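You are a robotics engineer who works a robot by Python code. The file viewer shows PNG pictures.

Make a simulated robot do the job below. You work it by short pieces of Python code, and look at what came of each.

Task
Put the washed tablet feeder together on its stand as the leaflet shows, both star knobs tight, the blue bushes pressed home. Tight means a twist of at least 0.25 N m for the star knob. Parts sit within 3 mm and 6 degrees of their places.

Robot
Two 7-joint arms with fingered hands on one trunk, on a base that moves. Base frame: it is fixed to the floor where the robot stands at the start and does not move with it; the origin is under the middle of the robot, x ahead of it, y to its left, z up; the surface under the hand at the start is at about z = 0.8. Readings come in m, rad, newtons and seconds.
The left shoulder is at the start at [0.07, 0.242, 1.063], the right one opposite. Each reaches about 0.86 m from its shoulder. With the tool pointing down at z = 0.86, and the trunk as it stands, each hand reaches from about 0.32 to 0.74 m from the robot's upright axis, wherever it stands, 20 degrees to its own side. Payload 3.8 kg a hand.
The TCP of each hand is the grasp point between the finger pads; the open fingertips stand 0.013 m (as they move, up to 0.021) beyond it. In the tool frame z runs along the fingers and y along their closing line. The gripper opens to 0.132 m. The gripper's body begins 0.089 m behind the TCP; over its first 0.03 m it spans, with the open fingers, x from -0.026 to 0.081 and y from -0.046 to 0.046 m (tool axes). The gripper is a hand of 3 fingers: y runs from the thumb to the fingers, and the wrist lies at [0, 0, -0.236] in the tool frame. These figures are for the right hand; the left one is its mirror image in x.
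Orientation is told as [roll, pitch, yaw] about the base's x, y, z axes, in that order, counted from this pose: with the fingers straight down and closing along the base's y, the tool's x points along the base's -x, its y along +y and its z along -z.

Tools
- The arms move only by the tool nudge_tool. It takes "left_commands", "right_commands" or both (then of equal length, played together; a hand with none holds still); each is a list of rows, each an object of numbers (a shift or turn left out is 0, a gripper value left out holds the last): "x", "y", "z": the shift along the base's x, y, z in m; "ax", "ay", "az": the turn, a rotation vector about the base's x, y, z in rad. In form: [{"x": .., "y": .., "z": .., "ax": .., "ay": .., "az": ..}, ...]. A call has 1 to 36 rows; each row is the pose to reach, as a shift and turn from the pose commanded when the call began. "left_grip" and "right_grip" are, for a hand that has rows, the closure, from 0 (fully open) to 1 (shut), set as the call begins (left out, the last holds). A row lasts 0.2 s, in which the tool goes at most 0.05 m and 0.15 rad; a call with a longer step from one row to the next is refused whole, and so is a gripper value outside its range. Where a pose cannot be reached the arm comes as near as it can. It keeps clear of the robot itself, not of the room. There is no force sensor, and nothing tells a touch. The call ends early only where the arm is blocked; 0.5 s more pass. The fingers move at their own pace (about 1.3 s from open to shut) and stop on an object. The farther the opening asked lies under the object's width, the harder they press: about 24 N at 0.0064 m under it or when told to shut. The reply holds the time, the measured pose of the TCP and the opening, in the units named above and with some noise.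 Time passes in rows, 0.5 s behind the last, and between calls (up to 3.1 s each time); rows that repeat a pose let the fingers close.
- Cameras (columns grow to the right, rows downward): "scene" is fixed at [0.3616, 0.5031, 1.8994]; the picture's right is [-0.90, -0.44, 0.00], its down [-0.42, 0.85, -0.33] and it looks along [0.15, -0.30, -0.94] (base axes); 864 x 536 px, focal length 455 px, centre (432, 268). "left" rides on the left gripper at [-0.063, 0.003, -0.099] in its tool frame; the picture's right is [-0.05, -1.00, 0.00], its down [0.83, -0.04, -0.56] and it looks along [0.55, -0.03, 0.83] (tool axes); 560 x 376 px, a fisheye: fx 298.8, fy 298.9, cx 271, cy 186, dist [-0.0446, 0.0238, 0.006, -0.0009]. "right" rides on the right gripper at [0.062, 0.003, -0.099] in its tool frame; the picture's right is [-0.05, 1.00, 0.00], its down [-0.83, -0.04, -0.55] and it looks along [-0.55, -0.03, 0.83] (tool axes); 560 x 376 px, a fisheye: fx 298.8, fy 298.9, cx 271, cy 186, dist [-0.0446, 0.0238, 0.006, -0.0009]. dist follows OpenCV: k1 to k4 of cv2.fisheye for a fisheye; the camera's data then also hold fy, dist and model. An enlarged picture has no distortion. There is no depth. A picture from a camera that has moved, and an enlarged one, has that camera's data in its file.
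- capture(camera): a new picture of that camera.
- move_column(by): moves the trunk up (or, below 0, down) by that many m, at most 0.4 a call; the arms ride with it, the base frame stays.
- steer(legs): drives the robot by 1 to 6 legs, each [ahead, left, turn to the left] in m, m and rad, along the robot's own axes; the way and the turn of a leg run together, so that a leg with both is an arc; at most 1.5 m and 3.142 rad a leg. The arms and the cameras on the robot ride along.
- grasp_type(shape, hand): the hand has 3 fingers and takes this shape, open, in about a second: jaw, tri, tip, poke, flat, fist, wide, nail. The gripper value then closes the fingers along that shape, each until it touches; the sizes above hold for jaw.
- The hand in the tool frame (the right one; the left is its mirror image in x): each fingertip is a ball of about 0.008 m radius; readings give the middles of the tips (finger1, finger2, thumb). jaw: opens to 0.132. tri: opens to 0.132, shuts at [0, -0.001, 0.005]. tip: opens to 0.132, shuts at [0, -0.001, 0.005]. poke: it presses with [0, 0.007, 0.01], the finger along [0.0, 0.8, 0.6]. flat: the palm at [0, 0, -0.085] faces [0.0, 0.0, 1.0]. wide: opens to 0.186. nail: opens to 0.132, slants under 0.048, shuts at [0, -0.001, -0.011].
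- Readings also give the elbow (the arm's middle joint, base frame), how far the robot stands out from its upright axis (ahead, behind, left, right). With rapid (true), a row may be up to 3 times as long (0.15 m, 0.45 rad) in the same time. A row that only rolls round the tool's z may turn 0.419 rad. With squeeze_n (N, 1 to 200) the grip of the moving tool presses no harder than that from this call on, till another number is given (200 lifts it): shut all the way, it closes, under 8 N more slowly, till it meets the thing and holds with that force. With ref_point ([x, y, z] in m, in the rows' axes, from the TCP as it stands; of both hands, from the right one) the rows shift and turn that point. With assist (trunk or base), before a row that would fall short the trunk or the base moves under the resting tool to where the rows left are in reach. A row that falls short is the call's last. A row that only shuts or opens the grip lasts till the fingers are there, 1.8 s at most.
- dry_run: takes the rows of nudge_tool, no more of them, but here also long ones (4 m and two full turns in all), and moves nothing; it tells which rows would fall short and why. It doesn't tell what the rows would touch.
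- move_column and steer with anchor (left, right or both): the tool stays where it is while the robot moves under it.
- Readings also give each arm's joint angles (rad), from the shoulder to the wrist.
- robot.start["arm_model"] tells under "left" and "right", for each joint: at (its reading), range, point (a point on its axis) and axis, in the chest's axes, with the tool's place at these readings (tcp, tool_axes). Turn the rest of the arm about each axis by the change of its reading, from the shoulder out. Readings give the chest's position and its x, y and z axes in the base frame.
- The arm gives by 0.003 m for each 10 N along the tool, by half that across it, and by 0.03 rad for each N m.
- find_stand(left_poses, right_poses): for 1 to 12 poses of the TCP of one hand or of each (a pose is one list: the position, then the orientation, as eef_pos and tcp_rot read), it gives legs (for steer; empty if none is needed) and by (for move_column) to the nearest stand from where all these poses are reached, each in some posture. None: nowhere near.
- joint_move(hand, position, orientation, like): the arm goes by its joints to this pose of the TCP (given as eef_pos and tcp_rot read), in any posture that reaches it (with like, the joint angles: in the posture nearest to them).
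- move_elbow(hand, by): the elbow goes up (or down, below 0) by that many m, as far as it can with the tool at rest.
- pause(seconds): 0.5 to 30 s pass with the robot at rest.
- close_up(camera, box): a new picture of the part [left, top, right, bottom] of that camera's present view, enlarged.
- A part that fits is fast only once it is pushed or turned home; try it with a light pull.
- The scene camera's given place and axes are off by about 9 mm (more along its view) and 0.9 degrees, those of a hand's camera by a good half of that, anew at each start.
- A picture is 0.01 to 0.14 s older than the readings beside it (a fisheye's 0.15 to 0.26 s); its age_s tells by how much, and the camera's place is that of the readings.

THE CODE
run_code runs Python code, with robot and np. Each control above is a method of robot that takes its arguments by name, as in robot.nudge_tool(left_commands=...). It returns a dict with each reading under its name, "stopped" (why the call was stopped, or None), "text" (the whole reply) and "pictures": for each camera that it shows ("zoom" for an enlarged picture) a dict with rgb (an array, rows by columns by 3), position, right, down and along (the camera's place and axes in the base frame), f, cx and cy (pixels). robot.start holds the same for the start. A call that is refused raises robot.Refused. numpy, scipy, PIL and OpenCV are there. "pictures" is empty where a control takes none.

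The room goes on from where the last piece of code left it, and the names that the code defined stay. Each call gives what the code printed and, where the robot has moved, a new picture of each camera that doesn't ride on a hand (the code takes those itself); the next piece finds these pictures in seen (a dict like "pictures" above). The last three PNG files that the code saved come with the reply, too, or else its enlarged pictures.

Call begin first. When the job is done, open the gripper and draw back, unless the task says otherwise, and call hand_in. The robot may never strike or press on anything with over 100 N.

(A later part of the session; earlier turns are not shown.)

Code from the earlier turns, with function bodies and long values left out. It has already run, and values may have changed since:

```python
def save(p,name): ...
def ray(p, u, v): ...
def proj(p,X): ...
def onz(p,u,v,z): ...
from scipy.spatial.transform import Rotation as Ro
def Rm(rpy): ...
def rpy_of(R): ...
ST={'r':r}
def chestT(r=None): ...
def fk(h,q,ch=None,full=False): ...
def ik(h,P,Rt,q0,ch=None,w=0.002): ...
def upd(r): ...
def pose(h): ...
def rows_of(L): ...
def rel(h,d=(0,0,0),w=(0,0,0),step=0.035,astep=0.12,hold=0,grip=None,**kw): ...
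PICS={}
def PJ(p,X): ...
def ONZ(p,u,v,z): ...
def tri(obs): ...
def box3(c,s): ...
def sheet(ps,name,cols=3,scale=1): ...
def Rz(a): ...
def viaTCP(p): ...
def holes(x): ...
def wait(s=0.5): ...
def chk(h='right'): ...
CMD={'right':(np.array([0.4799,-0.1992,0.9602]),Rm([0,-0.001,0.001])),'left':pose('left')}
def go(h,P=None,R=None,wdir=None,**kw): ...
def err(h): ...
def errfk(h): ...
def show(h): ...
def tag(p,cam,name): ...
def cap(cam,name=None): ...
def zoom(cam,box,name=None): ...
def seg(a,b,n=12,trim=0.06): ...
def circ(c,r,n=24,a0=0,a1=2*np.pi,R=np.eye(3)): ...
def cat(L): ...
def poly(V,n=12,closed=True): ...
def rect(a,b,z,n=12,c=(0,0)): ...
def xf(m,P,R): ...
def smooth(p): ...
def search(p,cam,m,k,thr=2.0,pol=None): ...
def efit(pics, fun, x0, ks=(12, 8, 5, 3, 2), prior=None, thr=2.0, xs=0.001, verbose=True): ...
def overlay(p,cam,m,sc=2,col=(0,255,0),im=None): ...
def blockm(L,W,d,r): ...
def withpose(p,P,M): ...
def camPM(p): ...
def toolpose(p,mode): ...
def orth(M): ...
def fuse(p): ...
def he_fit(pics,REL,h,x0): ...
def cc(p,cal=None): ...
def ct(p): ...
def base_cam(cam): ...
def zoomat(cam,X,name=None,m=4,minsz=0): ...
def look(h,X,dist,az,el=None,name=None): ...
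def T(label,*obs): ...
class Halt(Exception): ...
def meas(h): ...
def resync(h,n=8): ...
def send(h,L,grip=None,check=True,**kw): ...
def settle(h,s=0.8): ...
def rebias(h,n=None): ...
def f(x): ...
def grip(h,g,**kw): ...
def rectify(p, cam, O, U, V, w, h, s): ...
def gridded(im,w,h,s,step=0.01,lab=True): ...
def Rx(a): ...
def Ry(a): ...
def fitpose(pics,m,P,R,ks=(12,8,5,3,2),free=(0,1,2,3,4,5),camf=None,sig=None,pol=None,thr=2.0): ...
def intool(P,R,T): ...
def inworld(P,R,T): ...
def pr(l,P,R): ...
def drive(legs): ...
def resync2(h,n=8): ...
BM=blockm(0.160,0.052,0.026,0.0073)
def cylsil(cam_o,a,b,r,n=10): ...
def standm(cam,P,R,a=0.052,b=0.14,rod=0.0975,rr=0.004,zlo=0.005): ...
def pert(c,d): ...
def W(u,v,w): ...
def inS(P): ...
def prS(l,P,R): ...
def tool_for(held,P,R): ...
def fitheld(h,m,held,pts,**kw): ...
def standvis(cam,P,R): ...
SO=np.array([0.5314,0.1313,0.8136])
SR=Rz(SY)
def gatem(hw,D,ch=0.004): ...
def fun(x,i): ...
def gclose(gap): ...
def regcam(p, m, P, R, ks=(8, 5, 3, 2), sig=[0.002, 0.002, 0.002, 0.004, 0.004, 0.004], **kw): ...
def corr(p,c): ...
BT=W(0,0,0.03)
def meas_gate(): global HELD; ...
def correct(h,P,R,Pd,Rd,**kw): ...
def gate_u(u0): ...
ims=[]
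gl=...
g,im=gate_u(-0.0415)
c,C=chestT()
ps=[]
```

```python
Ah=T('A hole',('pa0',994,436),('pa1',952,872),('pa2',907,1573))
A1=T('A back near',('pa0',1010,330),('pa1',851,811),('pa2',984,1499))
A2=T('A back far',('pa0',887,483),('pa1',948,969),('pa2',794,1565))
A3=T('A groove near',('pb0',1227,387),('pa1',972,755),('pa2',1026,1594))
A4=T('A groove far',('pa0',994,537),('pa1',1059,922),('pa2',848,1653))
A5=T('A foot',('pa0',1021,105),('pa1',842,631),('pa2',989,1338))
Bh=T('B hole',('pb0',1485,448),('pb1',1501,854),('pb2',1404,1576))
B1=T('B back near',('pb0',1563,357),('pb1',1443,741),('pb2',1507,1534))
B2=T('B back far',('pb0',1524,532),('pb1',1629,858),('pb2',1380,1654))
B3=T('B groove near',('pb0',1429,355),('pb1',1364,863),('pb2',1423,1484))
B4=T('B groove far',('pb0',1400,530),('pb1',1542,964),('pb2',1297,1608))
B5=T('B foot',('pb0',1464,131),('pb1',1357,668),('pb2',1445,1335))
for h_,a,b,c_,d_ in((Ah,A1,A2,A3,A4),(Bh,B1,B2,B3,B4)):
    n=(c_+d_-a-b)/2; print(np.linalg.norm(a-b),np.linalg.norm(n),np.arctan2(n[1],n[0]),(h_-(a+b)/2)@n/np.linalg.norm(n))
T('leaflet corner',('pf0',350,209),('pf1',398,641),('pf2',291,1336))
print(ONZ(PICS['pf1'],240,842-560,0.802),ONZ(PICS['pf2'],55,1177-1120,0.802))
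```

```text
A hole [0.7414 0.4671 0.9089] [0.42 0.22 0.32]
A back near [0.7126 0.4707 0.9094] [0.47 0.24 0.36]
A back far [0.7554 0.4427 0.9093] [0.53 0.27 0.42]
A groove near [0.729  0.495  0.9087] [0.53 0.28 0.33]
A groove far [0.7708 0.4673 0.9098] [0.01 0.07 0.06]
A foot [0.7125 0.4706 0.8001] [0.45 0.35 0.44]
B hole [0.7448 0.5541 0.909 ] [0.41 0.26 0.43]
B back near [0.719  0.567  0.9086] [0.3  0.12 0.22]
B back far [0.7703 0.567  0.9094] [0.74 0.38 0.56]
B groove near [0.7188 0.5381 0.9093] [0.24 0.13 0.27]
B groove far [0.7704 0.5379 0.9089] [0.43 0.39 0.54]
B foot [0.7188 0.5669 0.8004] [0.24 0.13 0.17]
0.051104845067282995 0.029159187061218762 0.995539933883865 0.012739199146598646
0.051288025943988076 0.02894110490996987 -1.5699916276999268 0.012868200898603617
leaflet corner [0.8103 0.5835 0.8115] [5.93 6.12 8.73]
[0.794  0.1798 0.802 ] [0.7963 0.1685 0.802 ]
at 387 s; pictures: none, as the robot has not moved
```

```python
def boxedges(o,lo,hi,n=12,skip=()):
    # visible edges of an axis-aligned box for camera at o
    lo=np.array(lo,float);hi=np.array(hi,float); vis={(a,0):o[a]<lo[a] for a in range(3)}; vis.update({(a,1):o[a]>hi[a] for a in range(3)})
    L=[]
    for a in range(3):
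        b,c_=[k for k in range(3) if k!=a]
        for i in(0,1):
            for j in(0,1):
                if vis[(b,i)] or vis[(c_,j)]:
                    p=np.zeros(3);p[b]=(lo,hi)[i][b];p[c_]=(lo,hi)[j][c_]; q=p.copy(); p[a]=lo[a]; q[a]=hi[a]; L.append(seg(p,q,n))
    return cat(L)
def postm(o,d):
    a,yb,yf,Hh,r,g0,g1,gd=d
    m=boxedges(o,[-a,-yb,-Hh],[a,yf,0],14); keep=~((np.abs(m[0][:,1]-yf)<1e-6)&(np.abs(m[0][:,0])>0.0145)&(np.abs(m[0][:,0])<0.024))
    L=[(m[0][keep],m[1][keep]),circ([0,0,0],r,20)]
    for g in(1,-1): L+=[seg([g*g0,yf,0],[g*g0,yf-gd,0],3,0.25),seg([g*g1,yf,0],[g*g1,yf-gd,0],3,0.25),seg([g*g0,yf-gd,0],[g*g1,yf-gd,0],3,0.25)]
    return cat(L)
pp=[PICS[k+str(i)] for k in('pa','pb') for i in range(3)]; pc=[cc(p) for p in pp]
x00=np.r_[Ah,0.9955-np.pi/2,Bh,-np.pi,0.0258,0.013,0.0163,0.109,0.0046,0.0163,0.0218,0.006,np.zeros(18)]
O0=[Rz(x00[4*(i//3)+3]).T@(pc[i]['position']-x00[4*(i//3):4*(i//3)+3]) for i in range(6)]
def fun(x,i):
    k=4*(i//3); c=pert(pc[i],x[16+6*(i%3):22+6*(i%3)]); return c,xf(postm(O0[i],x[8:16]),x[k:k+3],Rz(x[k+3]))
xp=efit(pp,fun,x00,ks=(6,4,3,2),prior=lambda x:x[16:]/np.tile([3e-4]*3+[1.3e-3]*3,3),thr=1.5); print(xp[:8],xp[8:16]*1000); print((xp[16:].reshape(-1,6)*1000).round(1))
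sheet([overlay(pp[i],*fun(xp,i),1) for i in range(6)],'a.png')
```

```text
efit used [153, 147, 152, 152, 157, 152] of 158 med 0.15
[ 0.7408  0.4667  0.9091 -0.5728  0.7443  0.5537  0.9092 -3.1437] [ 25.9099  12.8362  16.315  109.9843   4.5375  15.4135  20.5379   5.9317]
[[ 0.2 -1.1  0.8  0.9  2.9  0.2]
 [-0.   0.1  0.  -0.4  0.2 -1.7]
 [-0.1 -0.  -0.1 -0.2  1.9  0.1]]
at 387 s; pictures: a.png
```

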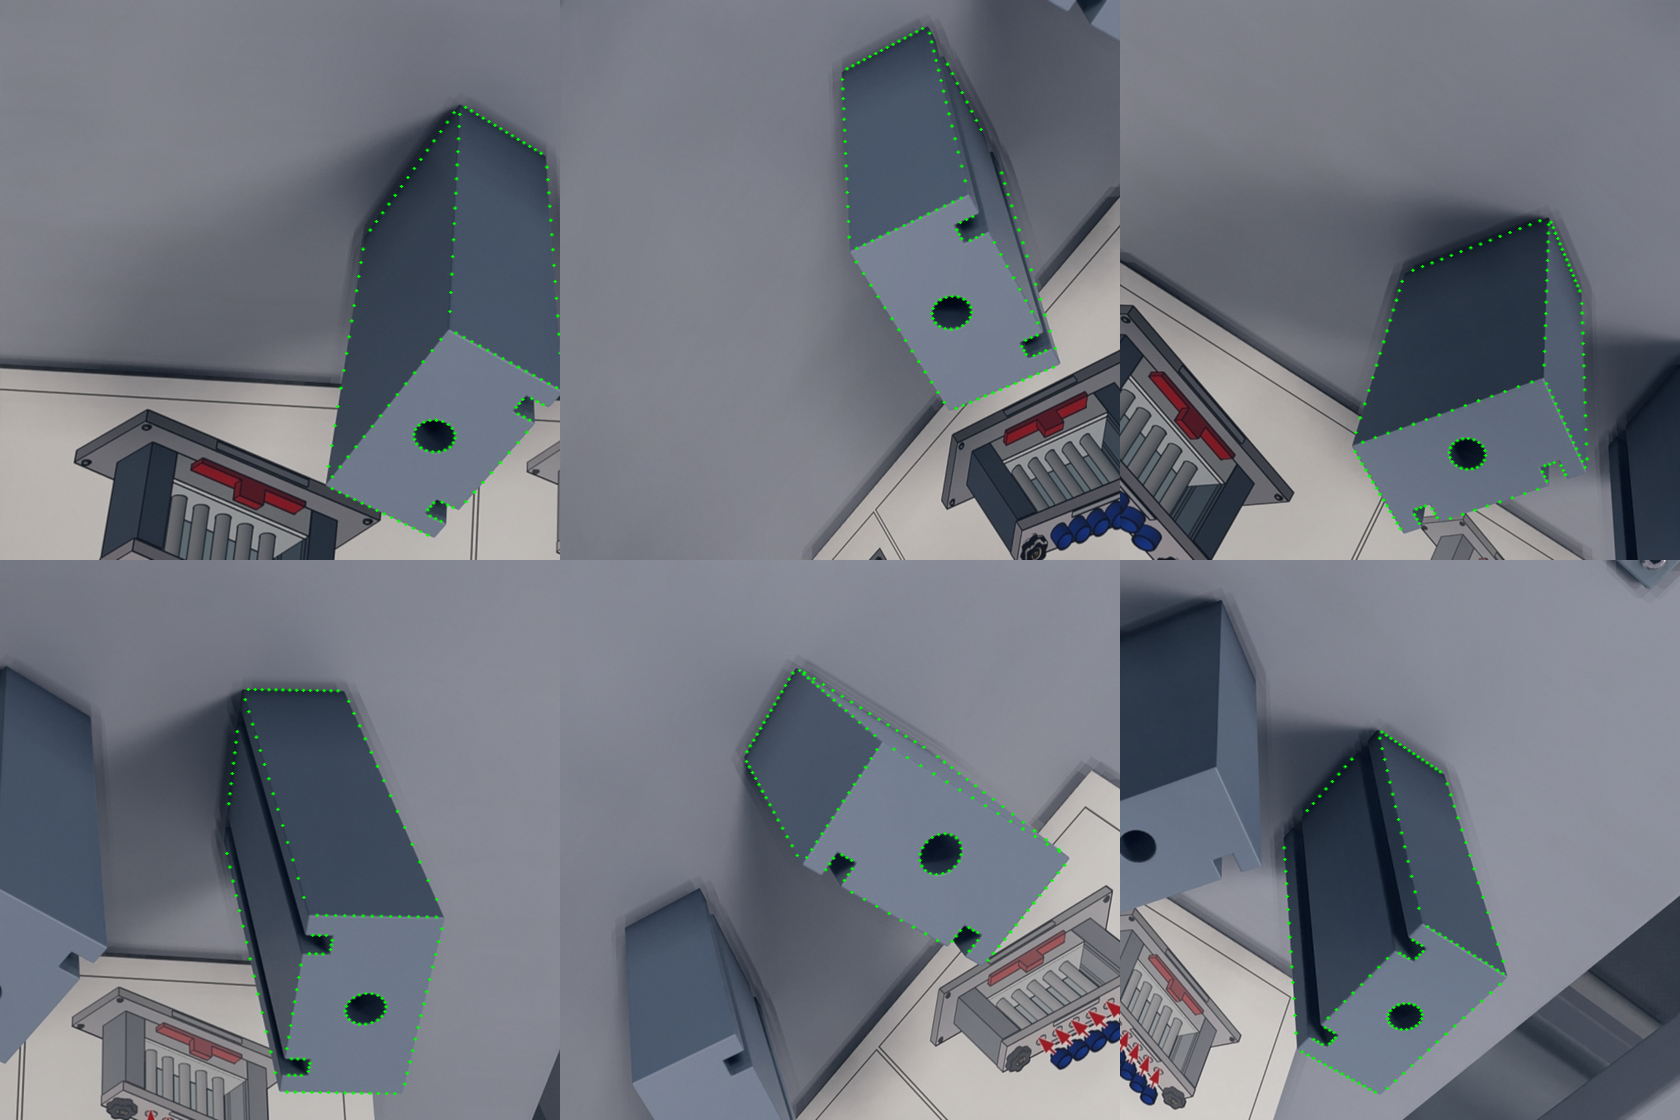

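```python
PD=[0.026,0.0129,0.0164,0.110,0.00455,0.0154,0.0206,0.006]
def PM(cam,P,R): return postm(R.T@(cam['position']-P),PD)
def fixm(m,cam,P,R):
    return m(cam,P,R)
PA=(xp[:3].copy(),Rz(xp[3])); PB=(xp[4:7].copy(),Rz(xp[7]))
PBOX=box3([0,0.002,-0.055],[0.028,0.017,0.056])
def frozen(m,cams,P,R):
    D={tuple(np.round(c['position'],6)):m(c,P,R) for c in cams}
    return lambda c,P_,R_: D[tuple(np.round(c['position'],6))]
_fitpose=fitpose
def fitpose(pics,m,P,R,camf=None,freeze=True,**kw):
    camf=camf or cc
    if callable(m) and freeze: m=frozen(m,[camf(p) for p in pics],P,R)
    return _fitpose(pics,m,P,R,camf=camf,**kw)
def pick_post(PR,yaw):
    P0,R0_=PR; Pg=P0+R0_@[0,0.00175,-0.0075]
    go('left',Pg+[0,0,0.09],[0,0,yaw],grip=gclose(0.043)); go('left',Pg+[0,0,0.035]); settle('left'); show('left')
    p=zoomat('left',PBOX@R0_.T+P0); P,R=fitpose([p],PM,P0,R0_,sig=[.01,.01,.0005,.002,.002,.05],thr=1.5); pr('post',P,R); ov=ST['ov']
    d=(P-P0)-(fuse(p)[0]-CMD['left'][0]); d[2]=0; print(d)
    assert np.linalg.norm(d)<0.003
    go('left',Pg+d,step=0.008); wait(0.5)
    print(grip('left',1.0)); wait()
    rel('left',[0,0,0.03],step=0.006); settle('left'); show('left')
    held=intool(P0+d+[0,0,0.03],R0_,CMD['left'])
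    held,p=fitheld('left',PM,held,PBOX,ks=(20,12,8,5,3,2),thr=1.5); pr('post',*inworld(*held,fuse(p))); pr('held',*held)
    sheet(ov+ST['ov'],'a.png',2); return held
go('left',[0.66,0.48,1.04],[0,0,1.8]); go('left',[0.7,0.53,1.02],[0,0,0.3])
HELD=pick_post(PB,xp[7]+np.pi)
```

```text
left cmd [0.7443 0.5519 0.9367] [-0.     0.    -0.002] err [ 1.2 -0.6  0.7 -2.  -4.   3.1] gap 0.0427 q [ 2.08  1.26 -1.48  1.05 -1.35  1.63 -1.31] t 396.0
efit used [124] of 130 med 0.34
post [0.7451 0.5542 0.9092] [0.0082 0.0006 3.1398]
[0.0007 0.0007 0.    ]
(0.0249, array([[-0.0122,  0.02  ,  0.0048],
       [ 0.0122,  0.0196,  0.0052],
       [ 0.0001, -0.0206,  0.0037]]))
left cmd [0.7449 0.5527 0.9317] [-0.     0.    -0.002] err [-0.5 -0.7  1.  -2.  -2.   3.1] gap 0.0249 q [ 2.1   1.26 -1.53  1.05 -1.32  1.6  -1.32] t 402.3
efit used [128] of 130 med 0.3
post [0.7451 0.5545 0.9398] [-0.001   0.0162  3.138 ]
held [-0.0005  0.0015 -0.0078] [-3.1315 -0.0063  0.0011]
at 402 s; pictures: scene, a.png
```

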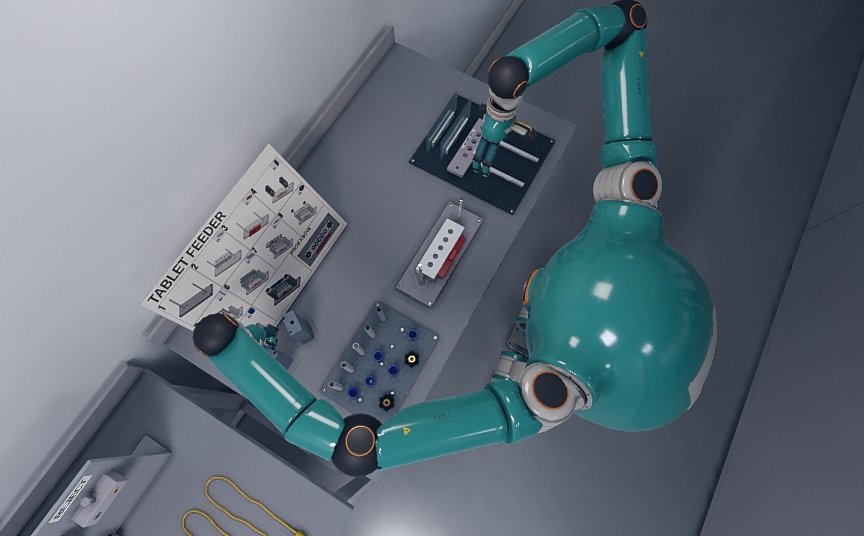

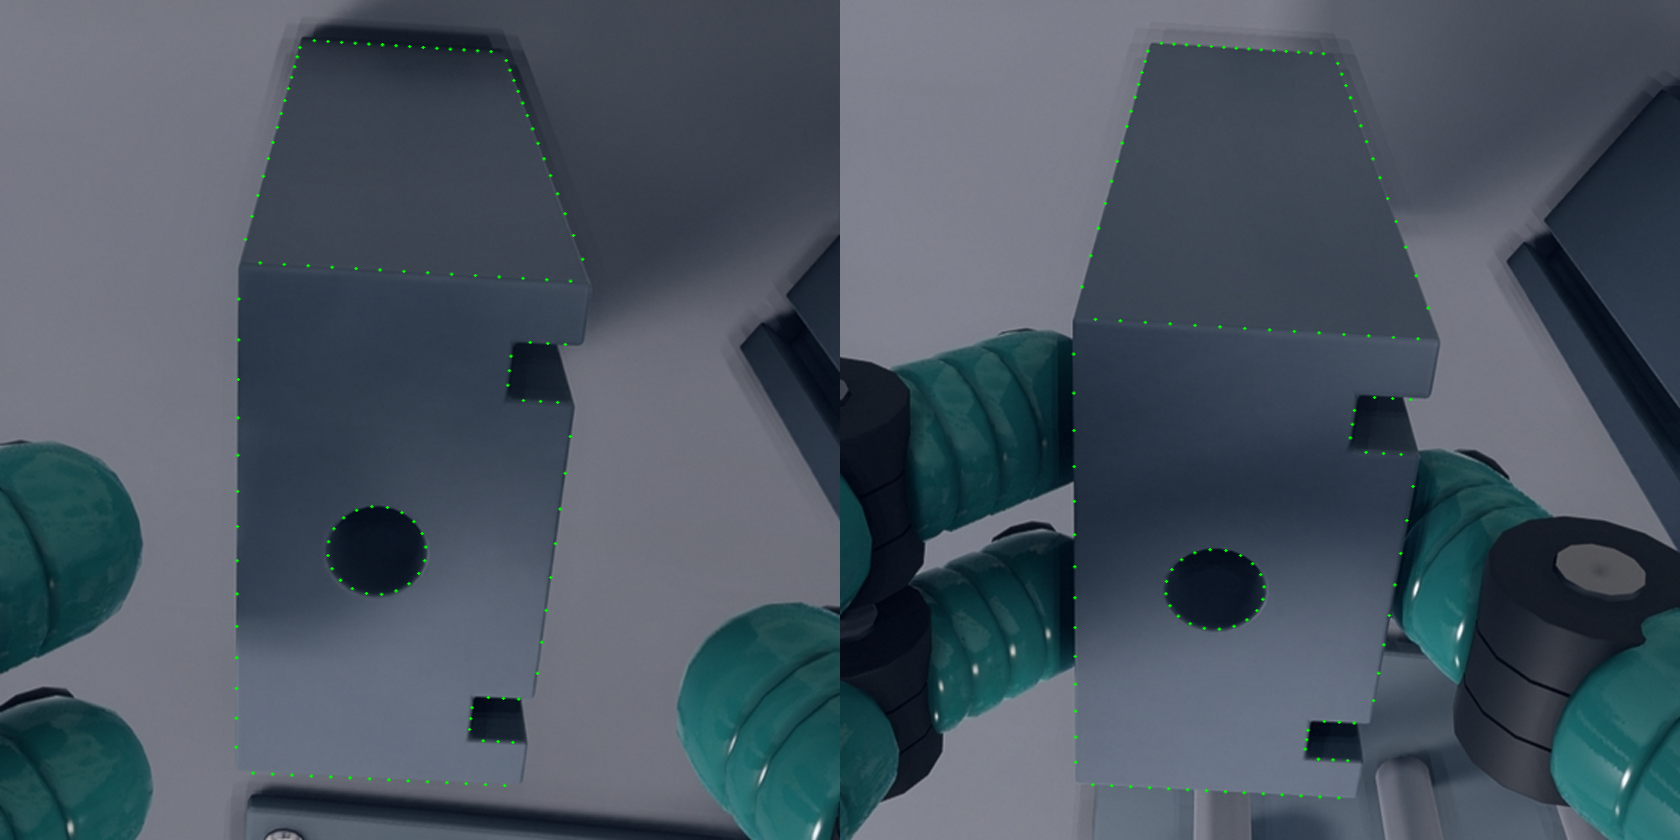

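```python
RB=SR@Rz(np.pi)   # post on +v rod: grooves face -v
go('left',[0.735,0.54,1.03],step=0.02); go('left',[0.62,0.42,1.08],step=0.025)
go('left',*tool_for(HELD,W(0,0.097,0.262),RB),step=0.025); settle('left'); show('left')
go('right',[0.46,-0.05,1.03],[0,0,1.2],grip=0.0); go('right',W(-0.08,-0.075,0.17),SR@Rz(-0.4)@Rx(0.55)@Rm([0,0,1.5708])); settle('right'); show('right')
sheet([cap('left'),cap('right')],'a.png',2,1.5)
```

```text
left cmd [0.5362 0.2268 1.0678] [ 0.01  -0.001 -0.052] err [-0.3  1.3 -0.5 -1.   1.8  1.7] gap 0.0247 q [ 2.52  1.02 -1.37  1.82 -1.    1.7  -0.23] t 408.7
Traceback (most recent call last):
  File "code12", line 20, in go
    return rel(h,P-p,w,**kw)
  File "code6", line 25, in rel
    r=send(h,L,grip if j==0 else None,**kw)
  File "code18", line 3, in send
    def send(h,L,grip=None,check=True,**kw): return _send(h,L,grip,check,**kw)
                                                    ~~~~~^^^^^^^^^^^^^^^^^^^^^
  File "code17", line 7, in send
    if 'short' in t.lower() and not ST.get('okdry',lambda t:False)(t): raise Halt('dry: '+t)
                                                                       ^^^^^^^^^^^^^^^^^^^^^
Halt: dry: right hand would fall short: row 4, 5 (row 4: joint 4 at its end (1 is at the shoulder); short by 0.009 m and 0.035 rad; another posture of the arm reaches the last pose; with assist the robot looks for a place from which the rows are in reach)
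right fingertips at the last pose, as now bent (base frame): [[0.378, 0.087, 0.973], [0.386, 0.105, 0.986], [0.516, 0.03, 0.981]]
at 411 s; pictures: scene
```

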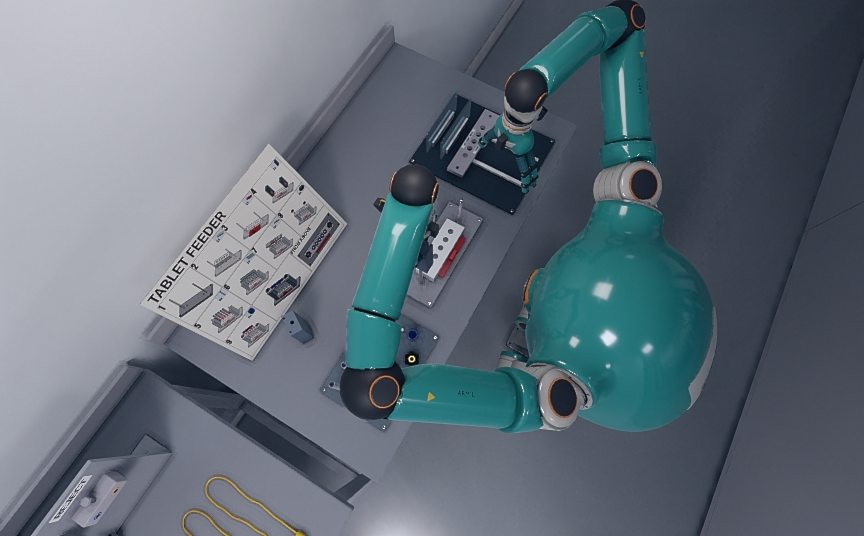

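```python
go('right',W(-0.035,-0.06,0.19),SR@Rz(-0.1)@Rx(0.5)@Rm([0,0,1.5708])); settle('right'); show('right')
def meas_obj(h,m,box,held,regs,ks=(6,4,3,2),thr=1.5,sig=None,m2=None,**kw):
    # regs: hand -> (model,P,R,box points); returns object's pose in the nominal stand frame
    cs={};ov=[];ps=[];C={}
    for k in [h]+[a for a in regs if a!=h]:
        mm,P,R,pts=regs[k]; q=zoomat(k,pts); C[k]=regcam(q,mm,P,R); ov+=ST['ov']
        if k==h:
            P0,R0_=inworld(*held,fuse(q)); P0=C[k][0]@P0+C[k][1]; R0_=C[k][0]@R0_
        a=zoomat(k,box@R0_.T+P0); cs[id(a)]=corr(a,C[k]); ps.append(a)
    P,R=fitpose(ps,m,P0,R0_,ks=ks,camf=lambda p:cs[id(p)],thr=thr,sig=sig,**kw); ov+=ST['ov']
    c=C[h]; ST['held']=intool(c[0].T@(P-c[1]),c[0].T@R,fuse(ps[0])); ST['C']=C; ST['ps']=ps
    return P,R,ov
BB=box3(BT,[0.028,0.082,0])
P,R,ov=meas_obj('left',PM,PBOX,HELD,{'left':(BM,BT,SR,BB),'right':(BM,BT,SR,BB)},ks=(10,6,4,3,2)); HELD=ST['held']
prS('top',P,R@Rz(np.pi)); print('bottom',inS(P+R@[0,0,-0.11])*1000)
sheet(ov,'a.png',2)
```

```text
right cmd [0.4931 0.0733 1.0036] [-0.    -0.5    1.415] err [-0.4  0.1  0.4 -3.8  1.5 -0.6] gap 0.132 q [ 2.24  1.5  -1.26  2.33  2.08 -1.12 -1.64] t 413.5
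efit used [127] of 136 med 0.05
  reg left [ 0.28 -0.23 -0.38] [0.6 0.3 0.6]
efit used [120] of 136 med 0.12
  reg right [-0.06 -0.13  0.32] [-2.6 -1.6 -2.8]
efit used [129, 108] of 130 med 0.38
top (mm in stand) [ -0.12  97.84 261.98] rot mrad [3.5 8.5 4.8]
bottom [ -1.0462  98.2266 151.9843]
at 414 s; pictures: scene, a.png
```

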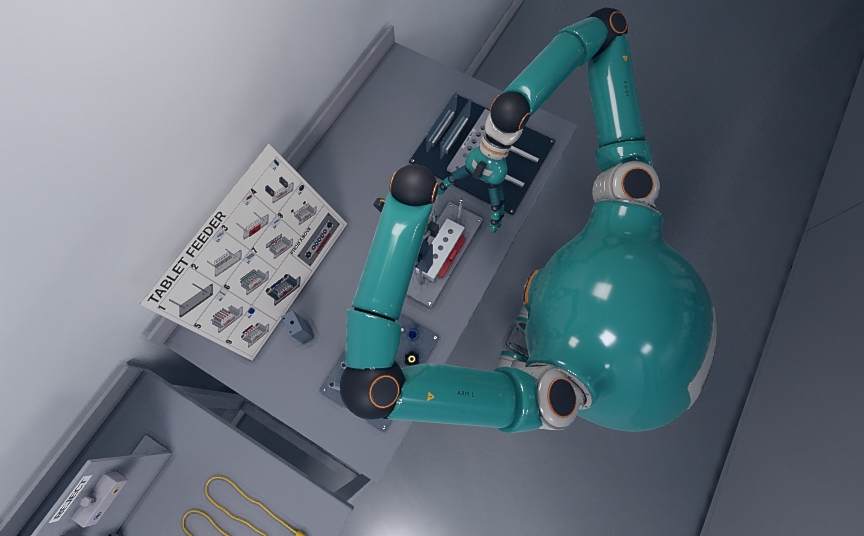

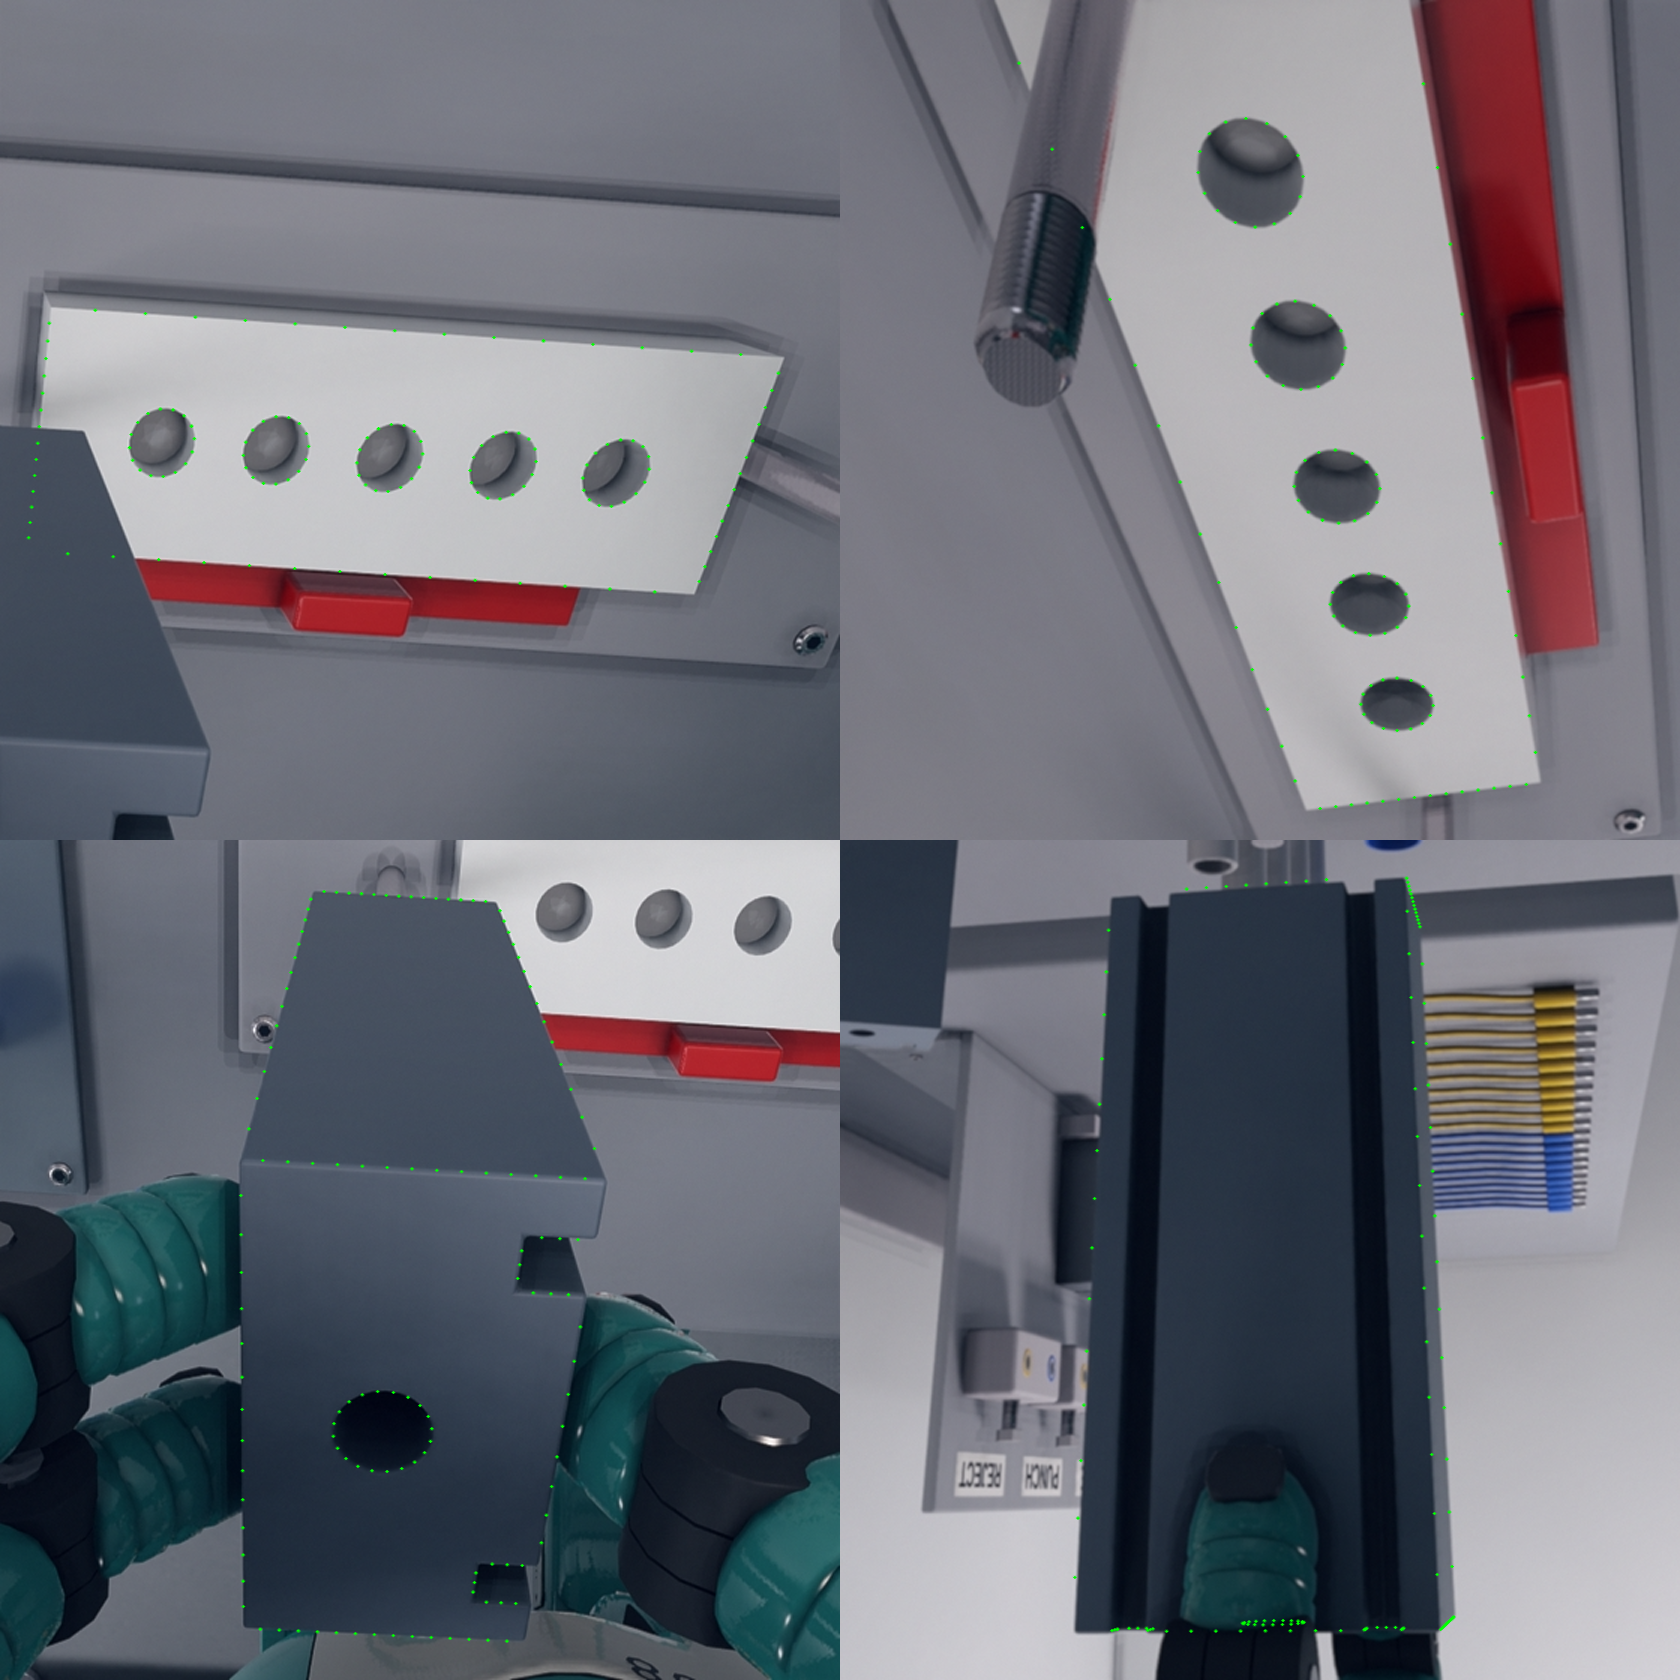

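```python
correct('left',P,R,W(-0.0001,0.097,0.251),RB,step=0.004); wait(0.8)
P,R,ov=meas_obj('left',PM,PBOX,HELD,{'left':(BM,BT,SR,BB),'right':(BM,BT,SR,BB)}); HELD=ST['held']
prS('top',P,R@Rz(np.pi)); print('bottom',inS(P+R@[0,0,-0.11])*1000)
z=zoomat('right',box3(W(0,0.09,0.135),[0.03,0.01,0.02])); c=corr(z,ST['C']['right'])
sheet([overlay(z,c,xf(standm(c,SO,SR,rod=0.097),SO,SR),1.5)],'a.png',1)
```

```text
efit used [126] of 136 med 0.05
  reg left [ 0.36  0.13 -0.33] [0.5 0.3 1.1]
efit used [120] of 136 med 0.13
  reg right [-0.04 -0.1   0.29] [-2.5 -1.6 -2.9]
efit used [130, 98] of 130 med 0.37
top (mm in stand) [ -0.19  96.55 251.19] rot mrad [ 0.1 -2.2 -3.6]
bottom [  0.0495  96.5653 141.1937]
at 415 s; pictures: scene, a.png
```

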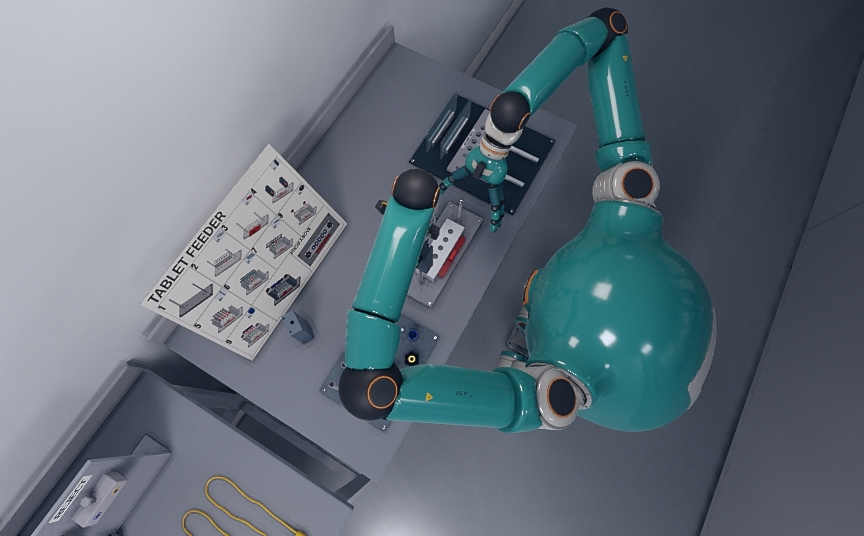

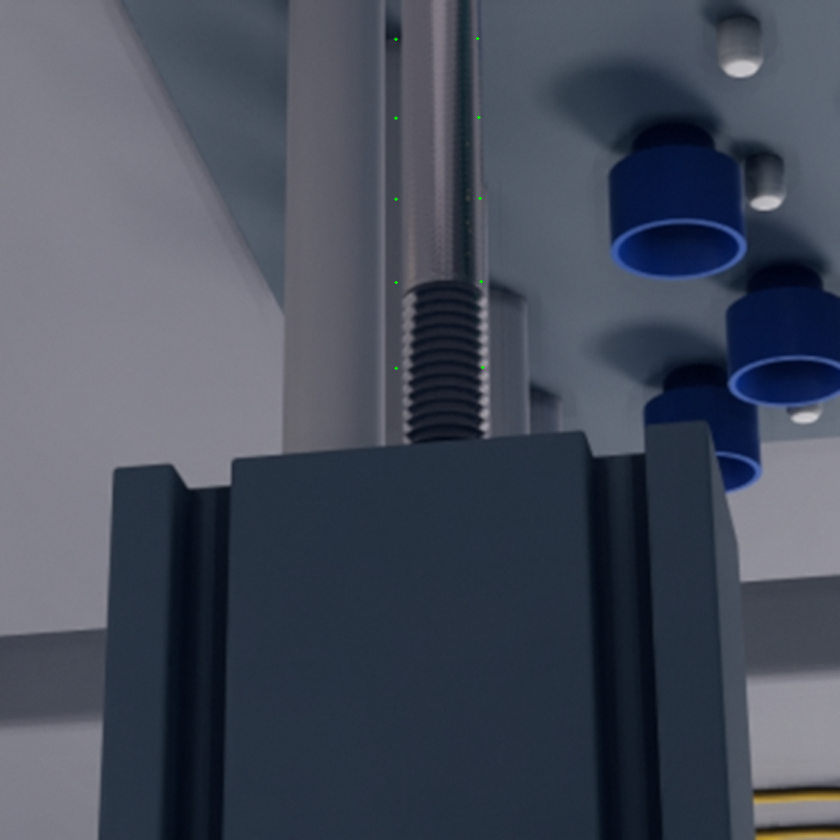

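```python
rel('left',SR@[-0.0005,0.0004,0]); rel('left',[0,0,-0.012],step=0.002); wait(0.6)
def dheld(h,m,held,box,**kw):
    H2,p=fitheld(h,m,held,box,**kw); print('   shift in hand',((H2[0]-held[0])*1000).round(2),(Ro.from_matrix(H2[1]@held[1].T).as_rotvec()*1000).round(1),'err',err(h).round(1),errfk(h)[:3].round(1)); return H2
H2=dheld('left',PM,HELD,PBOX,thr=1.5)
assert np.linalg.norm(H2[0]-HELD[0])<0.001 and err('left')[2]<2.5
rel('left',[0,0,-0.094],step=0.006); wait(0.6)
H2=dheld('left',PM,HELD,PBOX,thr=1.5)
P,R,ov=meas_obj('left',PM,PBOX,H2,{'left':(BM,BT,SR,BB),'right':(BM,BT,SR,BB)}); HELD=ST['held']
prS('top',P,R@Rz(np.pi)); print('bottom',inS(P+R@[0,0,-0.11])*1000, 'corners',inS(P+R@[0.026,0.0164,-0.11])*1000,inS(P+R@[-0.026,0.0164,-0.11])*1000)
sheet(ov,'a.png',2,0.8)
```

```text
efit used [128] of 130 med 0.3
   shift in hand [ 0.1  -0.02  0.25] [ 0.4 -0.4 -0.8] err [-0.1  1.1 -0.2 -1.7 -2.7 -0.5] [ 0.4  0.3 -0.2]
efit used [129] of 130 med 0.33
   shift in hand [ 0.08 -0.04  0.26] [ 0.2  0.2 -1.8] err [-1.3 -1.3 -0.1 -1.7 -2.7 -0.5] [0.9 0.3 0.6]
efit used [120] of 136 med 0.05
  reg left [ 0.37 -0.5  -0.35] [-0.1  0.2  1.6]
efit used [117] of 136 med 0.11
  reg right [-0.14 -0.31  0.2 ] [-3.3 -0.9 -2.6]
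efit used [129, 139] of 130 med 0.51
top (mm in stand) [ -0.58  96.57 145.25] rot mrad [ 1.7 -2.9 -1.9]
bottom [-0.2633 96.7535 35.2543] corners [-26.2943  80.4032  35.1511] [25.7054 80.304  35.3021]
at 422 s; pictures: scene, a.png
```

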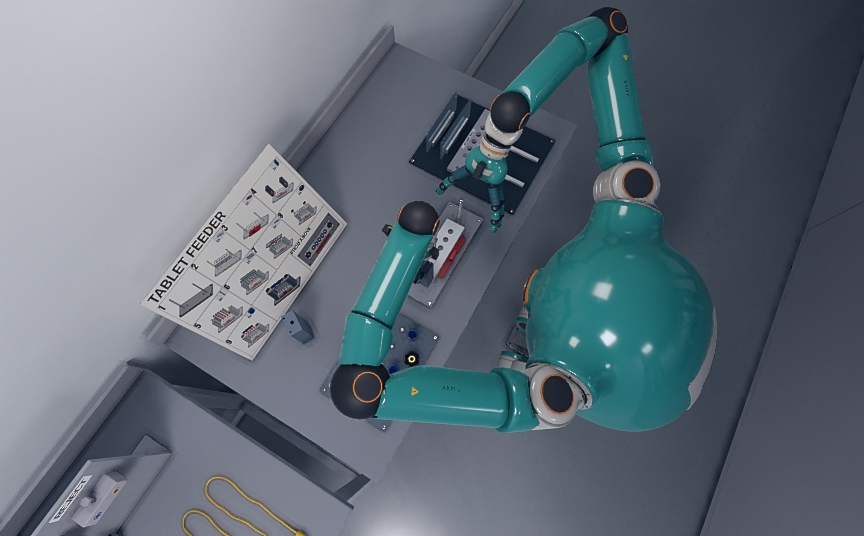

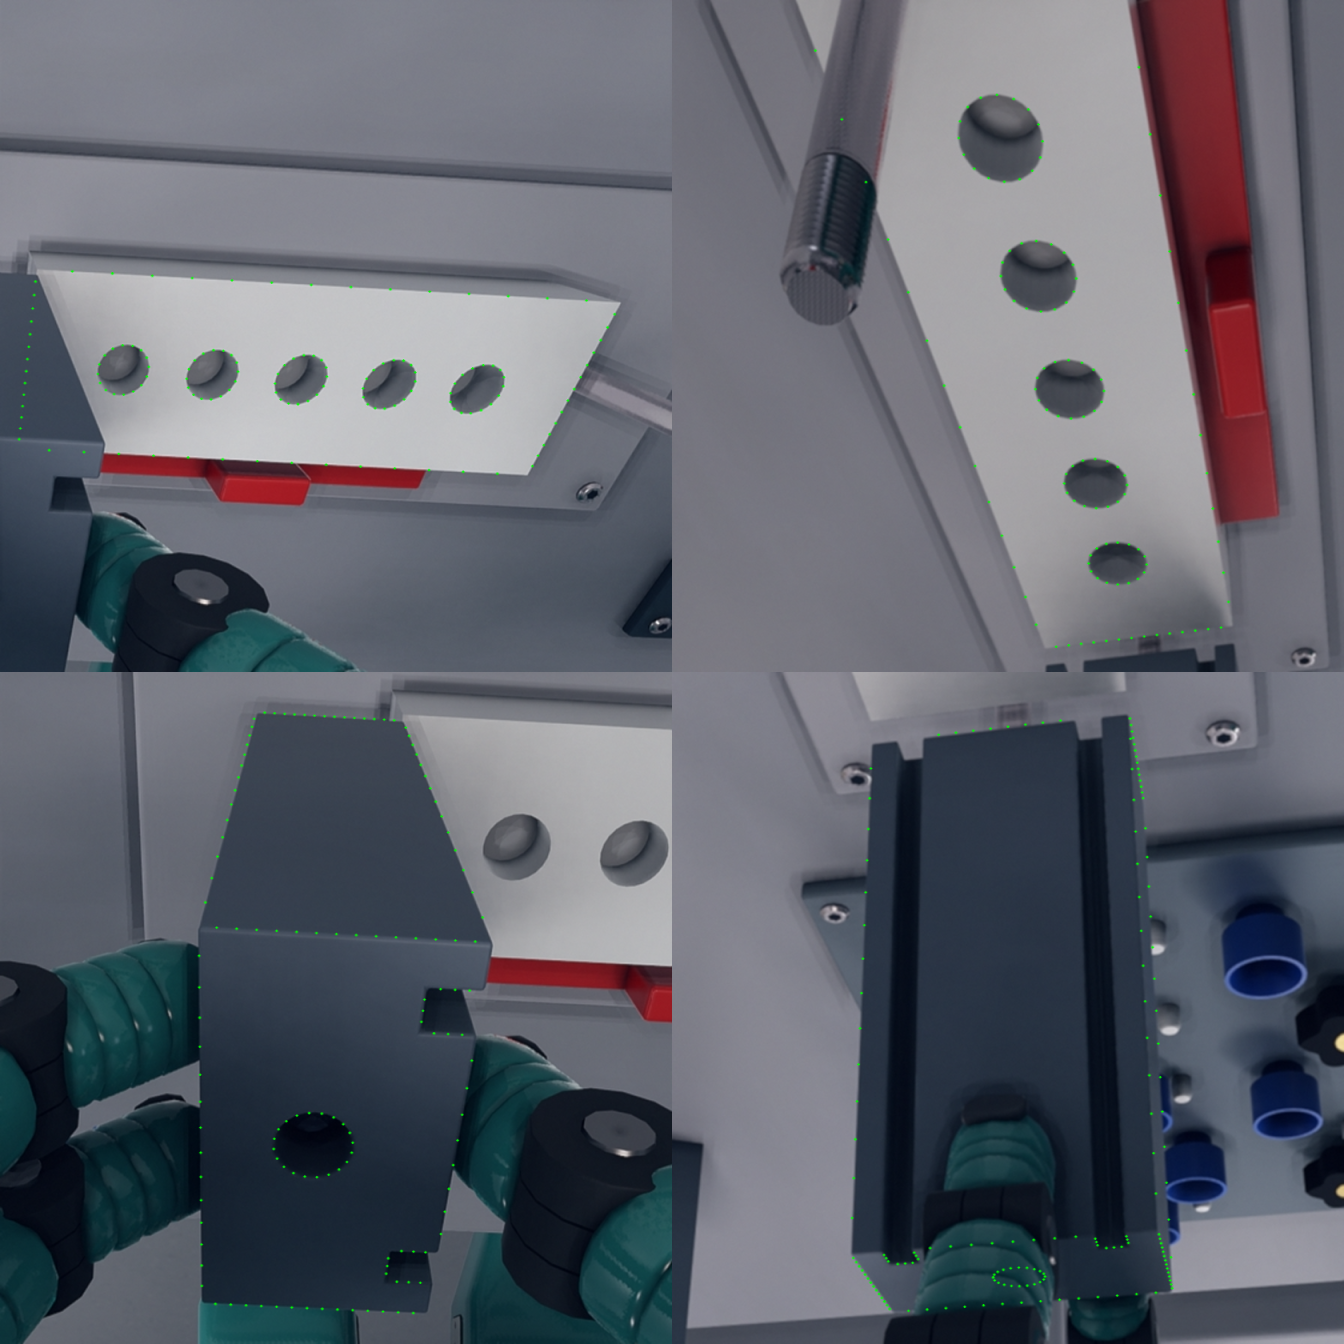

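```python
rel('left',SR@[0,0.0003,0]); rel('left',[0,0,-0.010],step=0.002); wait(0.6)
H0=dheld('left',PM,HELD,PBOX,thr=1.5)
assert errfk('left')[2]<2 
rel('left',[0,0,-0.0245],step=0.004); wait(0.5); H2=dheld('left',PM,H0,PBOX,thr=1.5)
rel('left',[0,0,-0.0015],step=0.002); wait(0.5); H2=dheld('left',PM,H0,PBOX,thr=1.5)
print(grip('left',gclose(0.045))); wait(0.3)
rel('left',[0,0,0.065],step=0.012); settle('left')
def meas_static(m,box,P0,R0_,regs,ks=(6,4,3,2),thr=1.5,**kw):
    cs={};ov=[];ps=[];C={}
    for k in regs:
        mm,P,R,pts=regs[k]; q=zoomat(k,pts); C[k]=regcam(q,mm,P,R)
        a=zoomat(k,box@R0_.T+P0); cs[id(a)]=corr(a,C[k]); ps.append(a)
    P,R=fitpose(ps,m,P0,R0_,ks=ks,camf=lambda p:cs[id(p)],thr=thr,**kw); ST['C']=C; ST['ps']=ps
    return P,R,ST['ov']
P,R,ov=meas_static(PM,PBOX,W(0,0.097,0.11),RB,{'left':(BM,BT,SR,BB),'right':(BM,BT,SR,BB)}); prS('post',P,R@Rz(np.pi)); POSTL=(P,R)
sheet(ov,'a.png',2)
```

```text
efit used [121] of 130 med 0.36
   shift in hand [ 0.14 -0.19  0.12] [-0.5 -1.9  2.6] err [ 0.8 -0.5 -0.7 -1.7 -2.7 -0.5] [0.5 0.2 0.3]
efit used [121] of 130 med 0.44
   shift in hand [-0.03 -0.03  0.02] [ 0.7  0.5 -1.2] err [ 0.6  0.8  1.7 -1.7 -2.7 -0.5] [1.  0.9 0.3]
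efit used [123] of 130 med 0.44
   shift in hand [-0.05 -0.03 -0.05] [-0.1  2.1 -0.3] err [-0.2  0.1  1.  -3.7 -2.6 -0.5] [ 0.8 -0.1  0.8]
(0.0448, array([[-0.0124,  0.0302,  0.005 ],
       [ 0.0121,  0.0303,  0.0053],
       [ 0.0007, -0.0318,  0.0038]]))
Traceback (most recent call last):
  File "code60", line 7, in <module>
    print(grip('left',gclose(0.045))); wait(0.3)
                                       ~~~~^^^^^
  File "code11", line 9, in wait
    def wait(s=0.5): return upd(robot.pause(seconds=s))
                                ~~~~~~~~~~~^^^^^^^^^^^
Refused: 0.3 is not a number from 0.5 to 30
at 429 s; pictures: scene, 747_zoom.png, 751_zoom.png, 755_zoom.png
```

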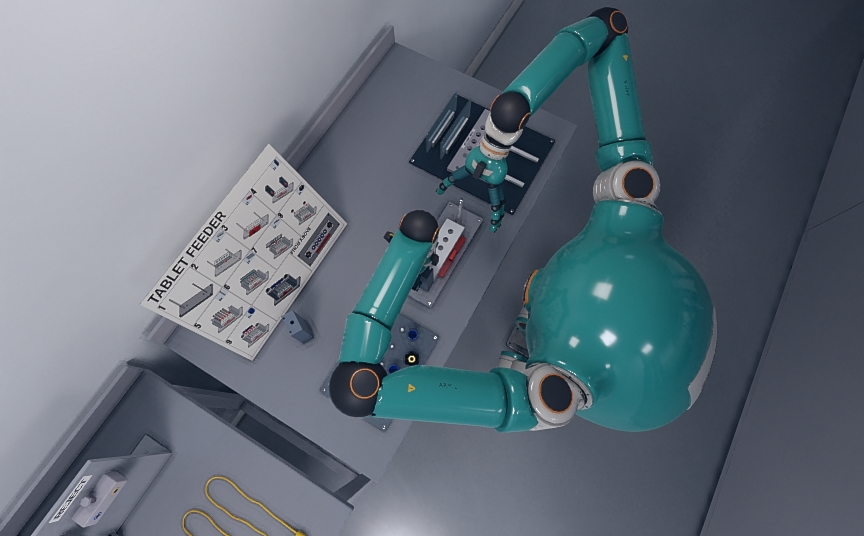

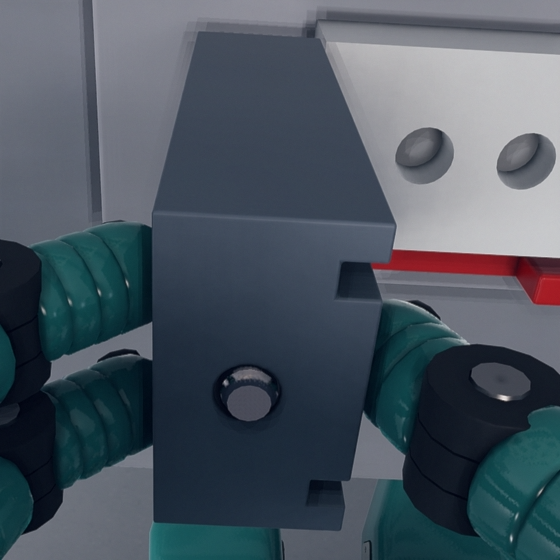

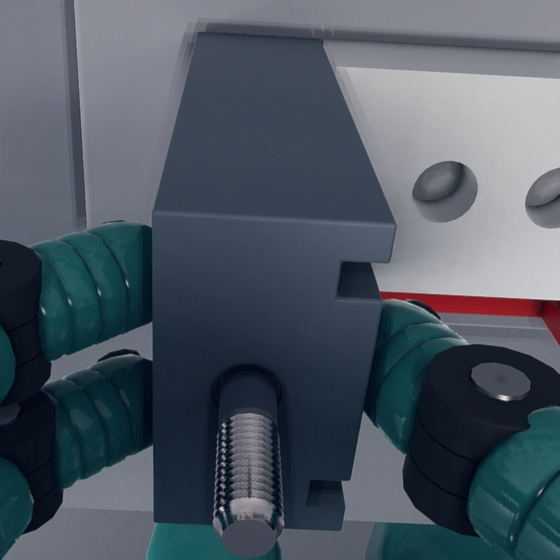

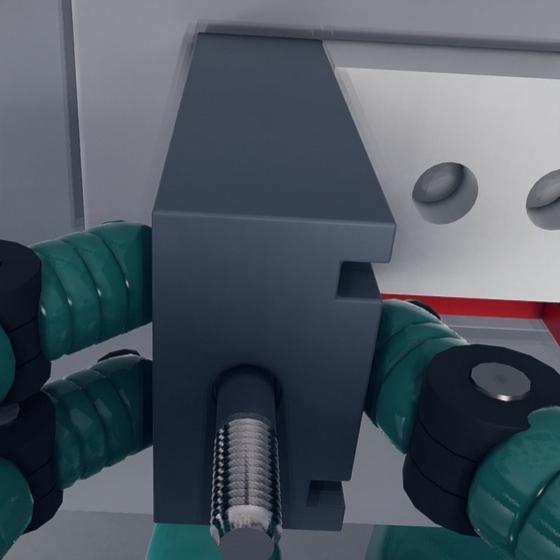

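```python
def wait(s=0.5): return upd(robot.pause(seconds=max(0.5,s)))
rel('left',[0,0,0.065],step=0.012); settle('left')
def meas_static(m,box,P0,R0_,regs,ks=(6,4,3,2),thr=1.5,**kw):
    cs={};ov=[];ps=[];C={}
    for k in regs:
        mm,P,R,pts=regs[k]; q=zoomat(k,pts); C[k]=regcam(q,mm,P,R)
        a=zoomat(k,box@R0_.T+P0); cs[id(a)]=corr(a,C[k]); ps.append(a)
    P,R=fitpose(ps,m,P0,R0_,ks=ks,camf=lambda p:cs[id(p)],thr=thr,**kw); ST['C']=C; ST['ps']=ps
    return P,R,ST['ov']
REG2={'left':(BM,BT,SR,BB),'right':(BM,BT,SR,BB)}
P,R,ov=meas_static(PM,PBOX,W(0,0.097,0.11),RB,REG2); prS('post',P,R@Rz(np.pi)); POSTL=(P,R)
sheet(ov,'b.png',2,0.7)
go('left',W(0,0.12,0.22)); go('left',[0.68,0.44,1.03],[0,0,-0.4])
HELD=pick_post(PA,xp[3])
```

```text
efit used [123] of 136 med 0.05
  reg left [ 0.67 -0.25 -1.03] [0.5 0.6 1. ]
efit used [120] of 136 med 0.11
  reg right [-0.2  -0.18  0.15] [-2.4 -1.9 -2.3]
efit used [128, 127] of 130 med 0.47
post (mm in stand) [ -0.27  97.04 109.74] rot mrad [ 0.8 -0.6 -2.5]
left cmd [0.7417 0.4682 0.9366] [ 0.     0.    -0.573] err [ 0.5  0.6  0.3 -0.5 -0.8  2.8] gap 0.0438 q [ 2.1   1.18 -1.44  1.19 -1.36  1.64 -1.66] t 437.1
efit used [125] of 130 med 0.26
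post [0.7412 0.4674 0.9097] [-0.0097 -0.0154 -0.5722]
[-0.      0.0001  0.    ]
(0.0268, array([[-0.0118,  0.0201,  0.0052],
       [ 0.0118,  0.021 ,  0.0056],
       [ 0.0001, -0.0195,  0.0028]]))
left cmd [0.7417 0.4682 0.9316] [ 0.     0.    -0.573] err [-0.5  0.9 -0.9 -0.5 -0.8  2.8] gap 0.0266 q [ 2.09  1.18 -1.45  1.2  -1.35  1.62 -1.66] t 442.8
efit used [130] of 130 med 0.41
post [0.7411 0.4678 0.9382] [-0.0078 -0.0006 -0.5785]
held [ 0.     -0.0013 -0.0074] [-0.0136  3.1383  0.0119]
at 443 s; pictures: scene, b.png, a.png
```

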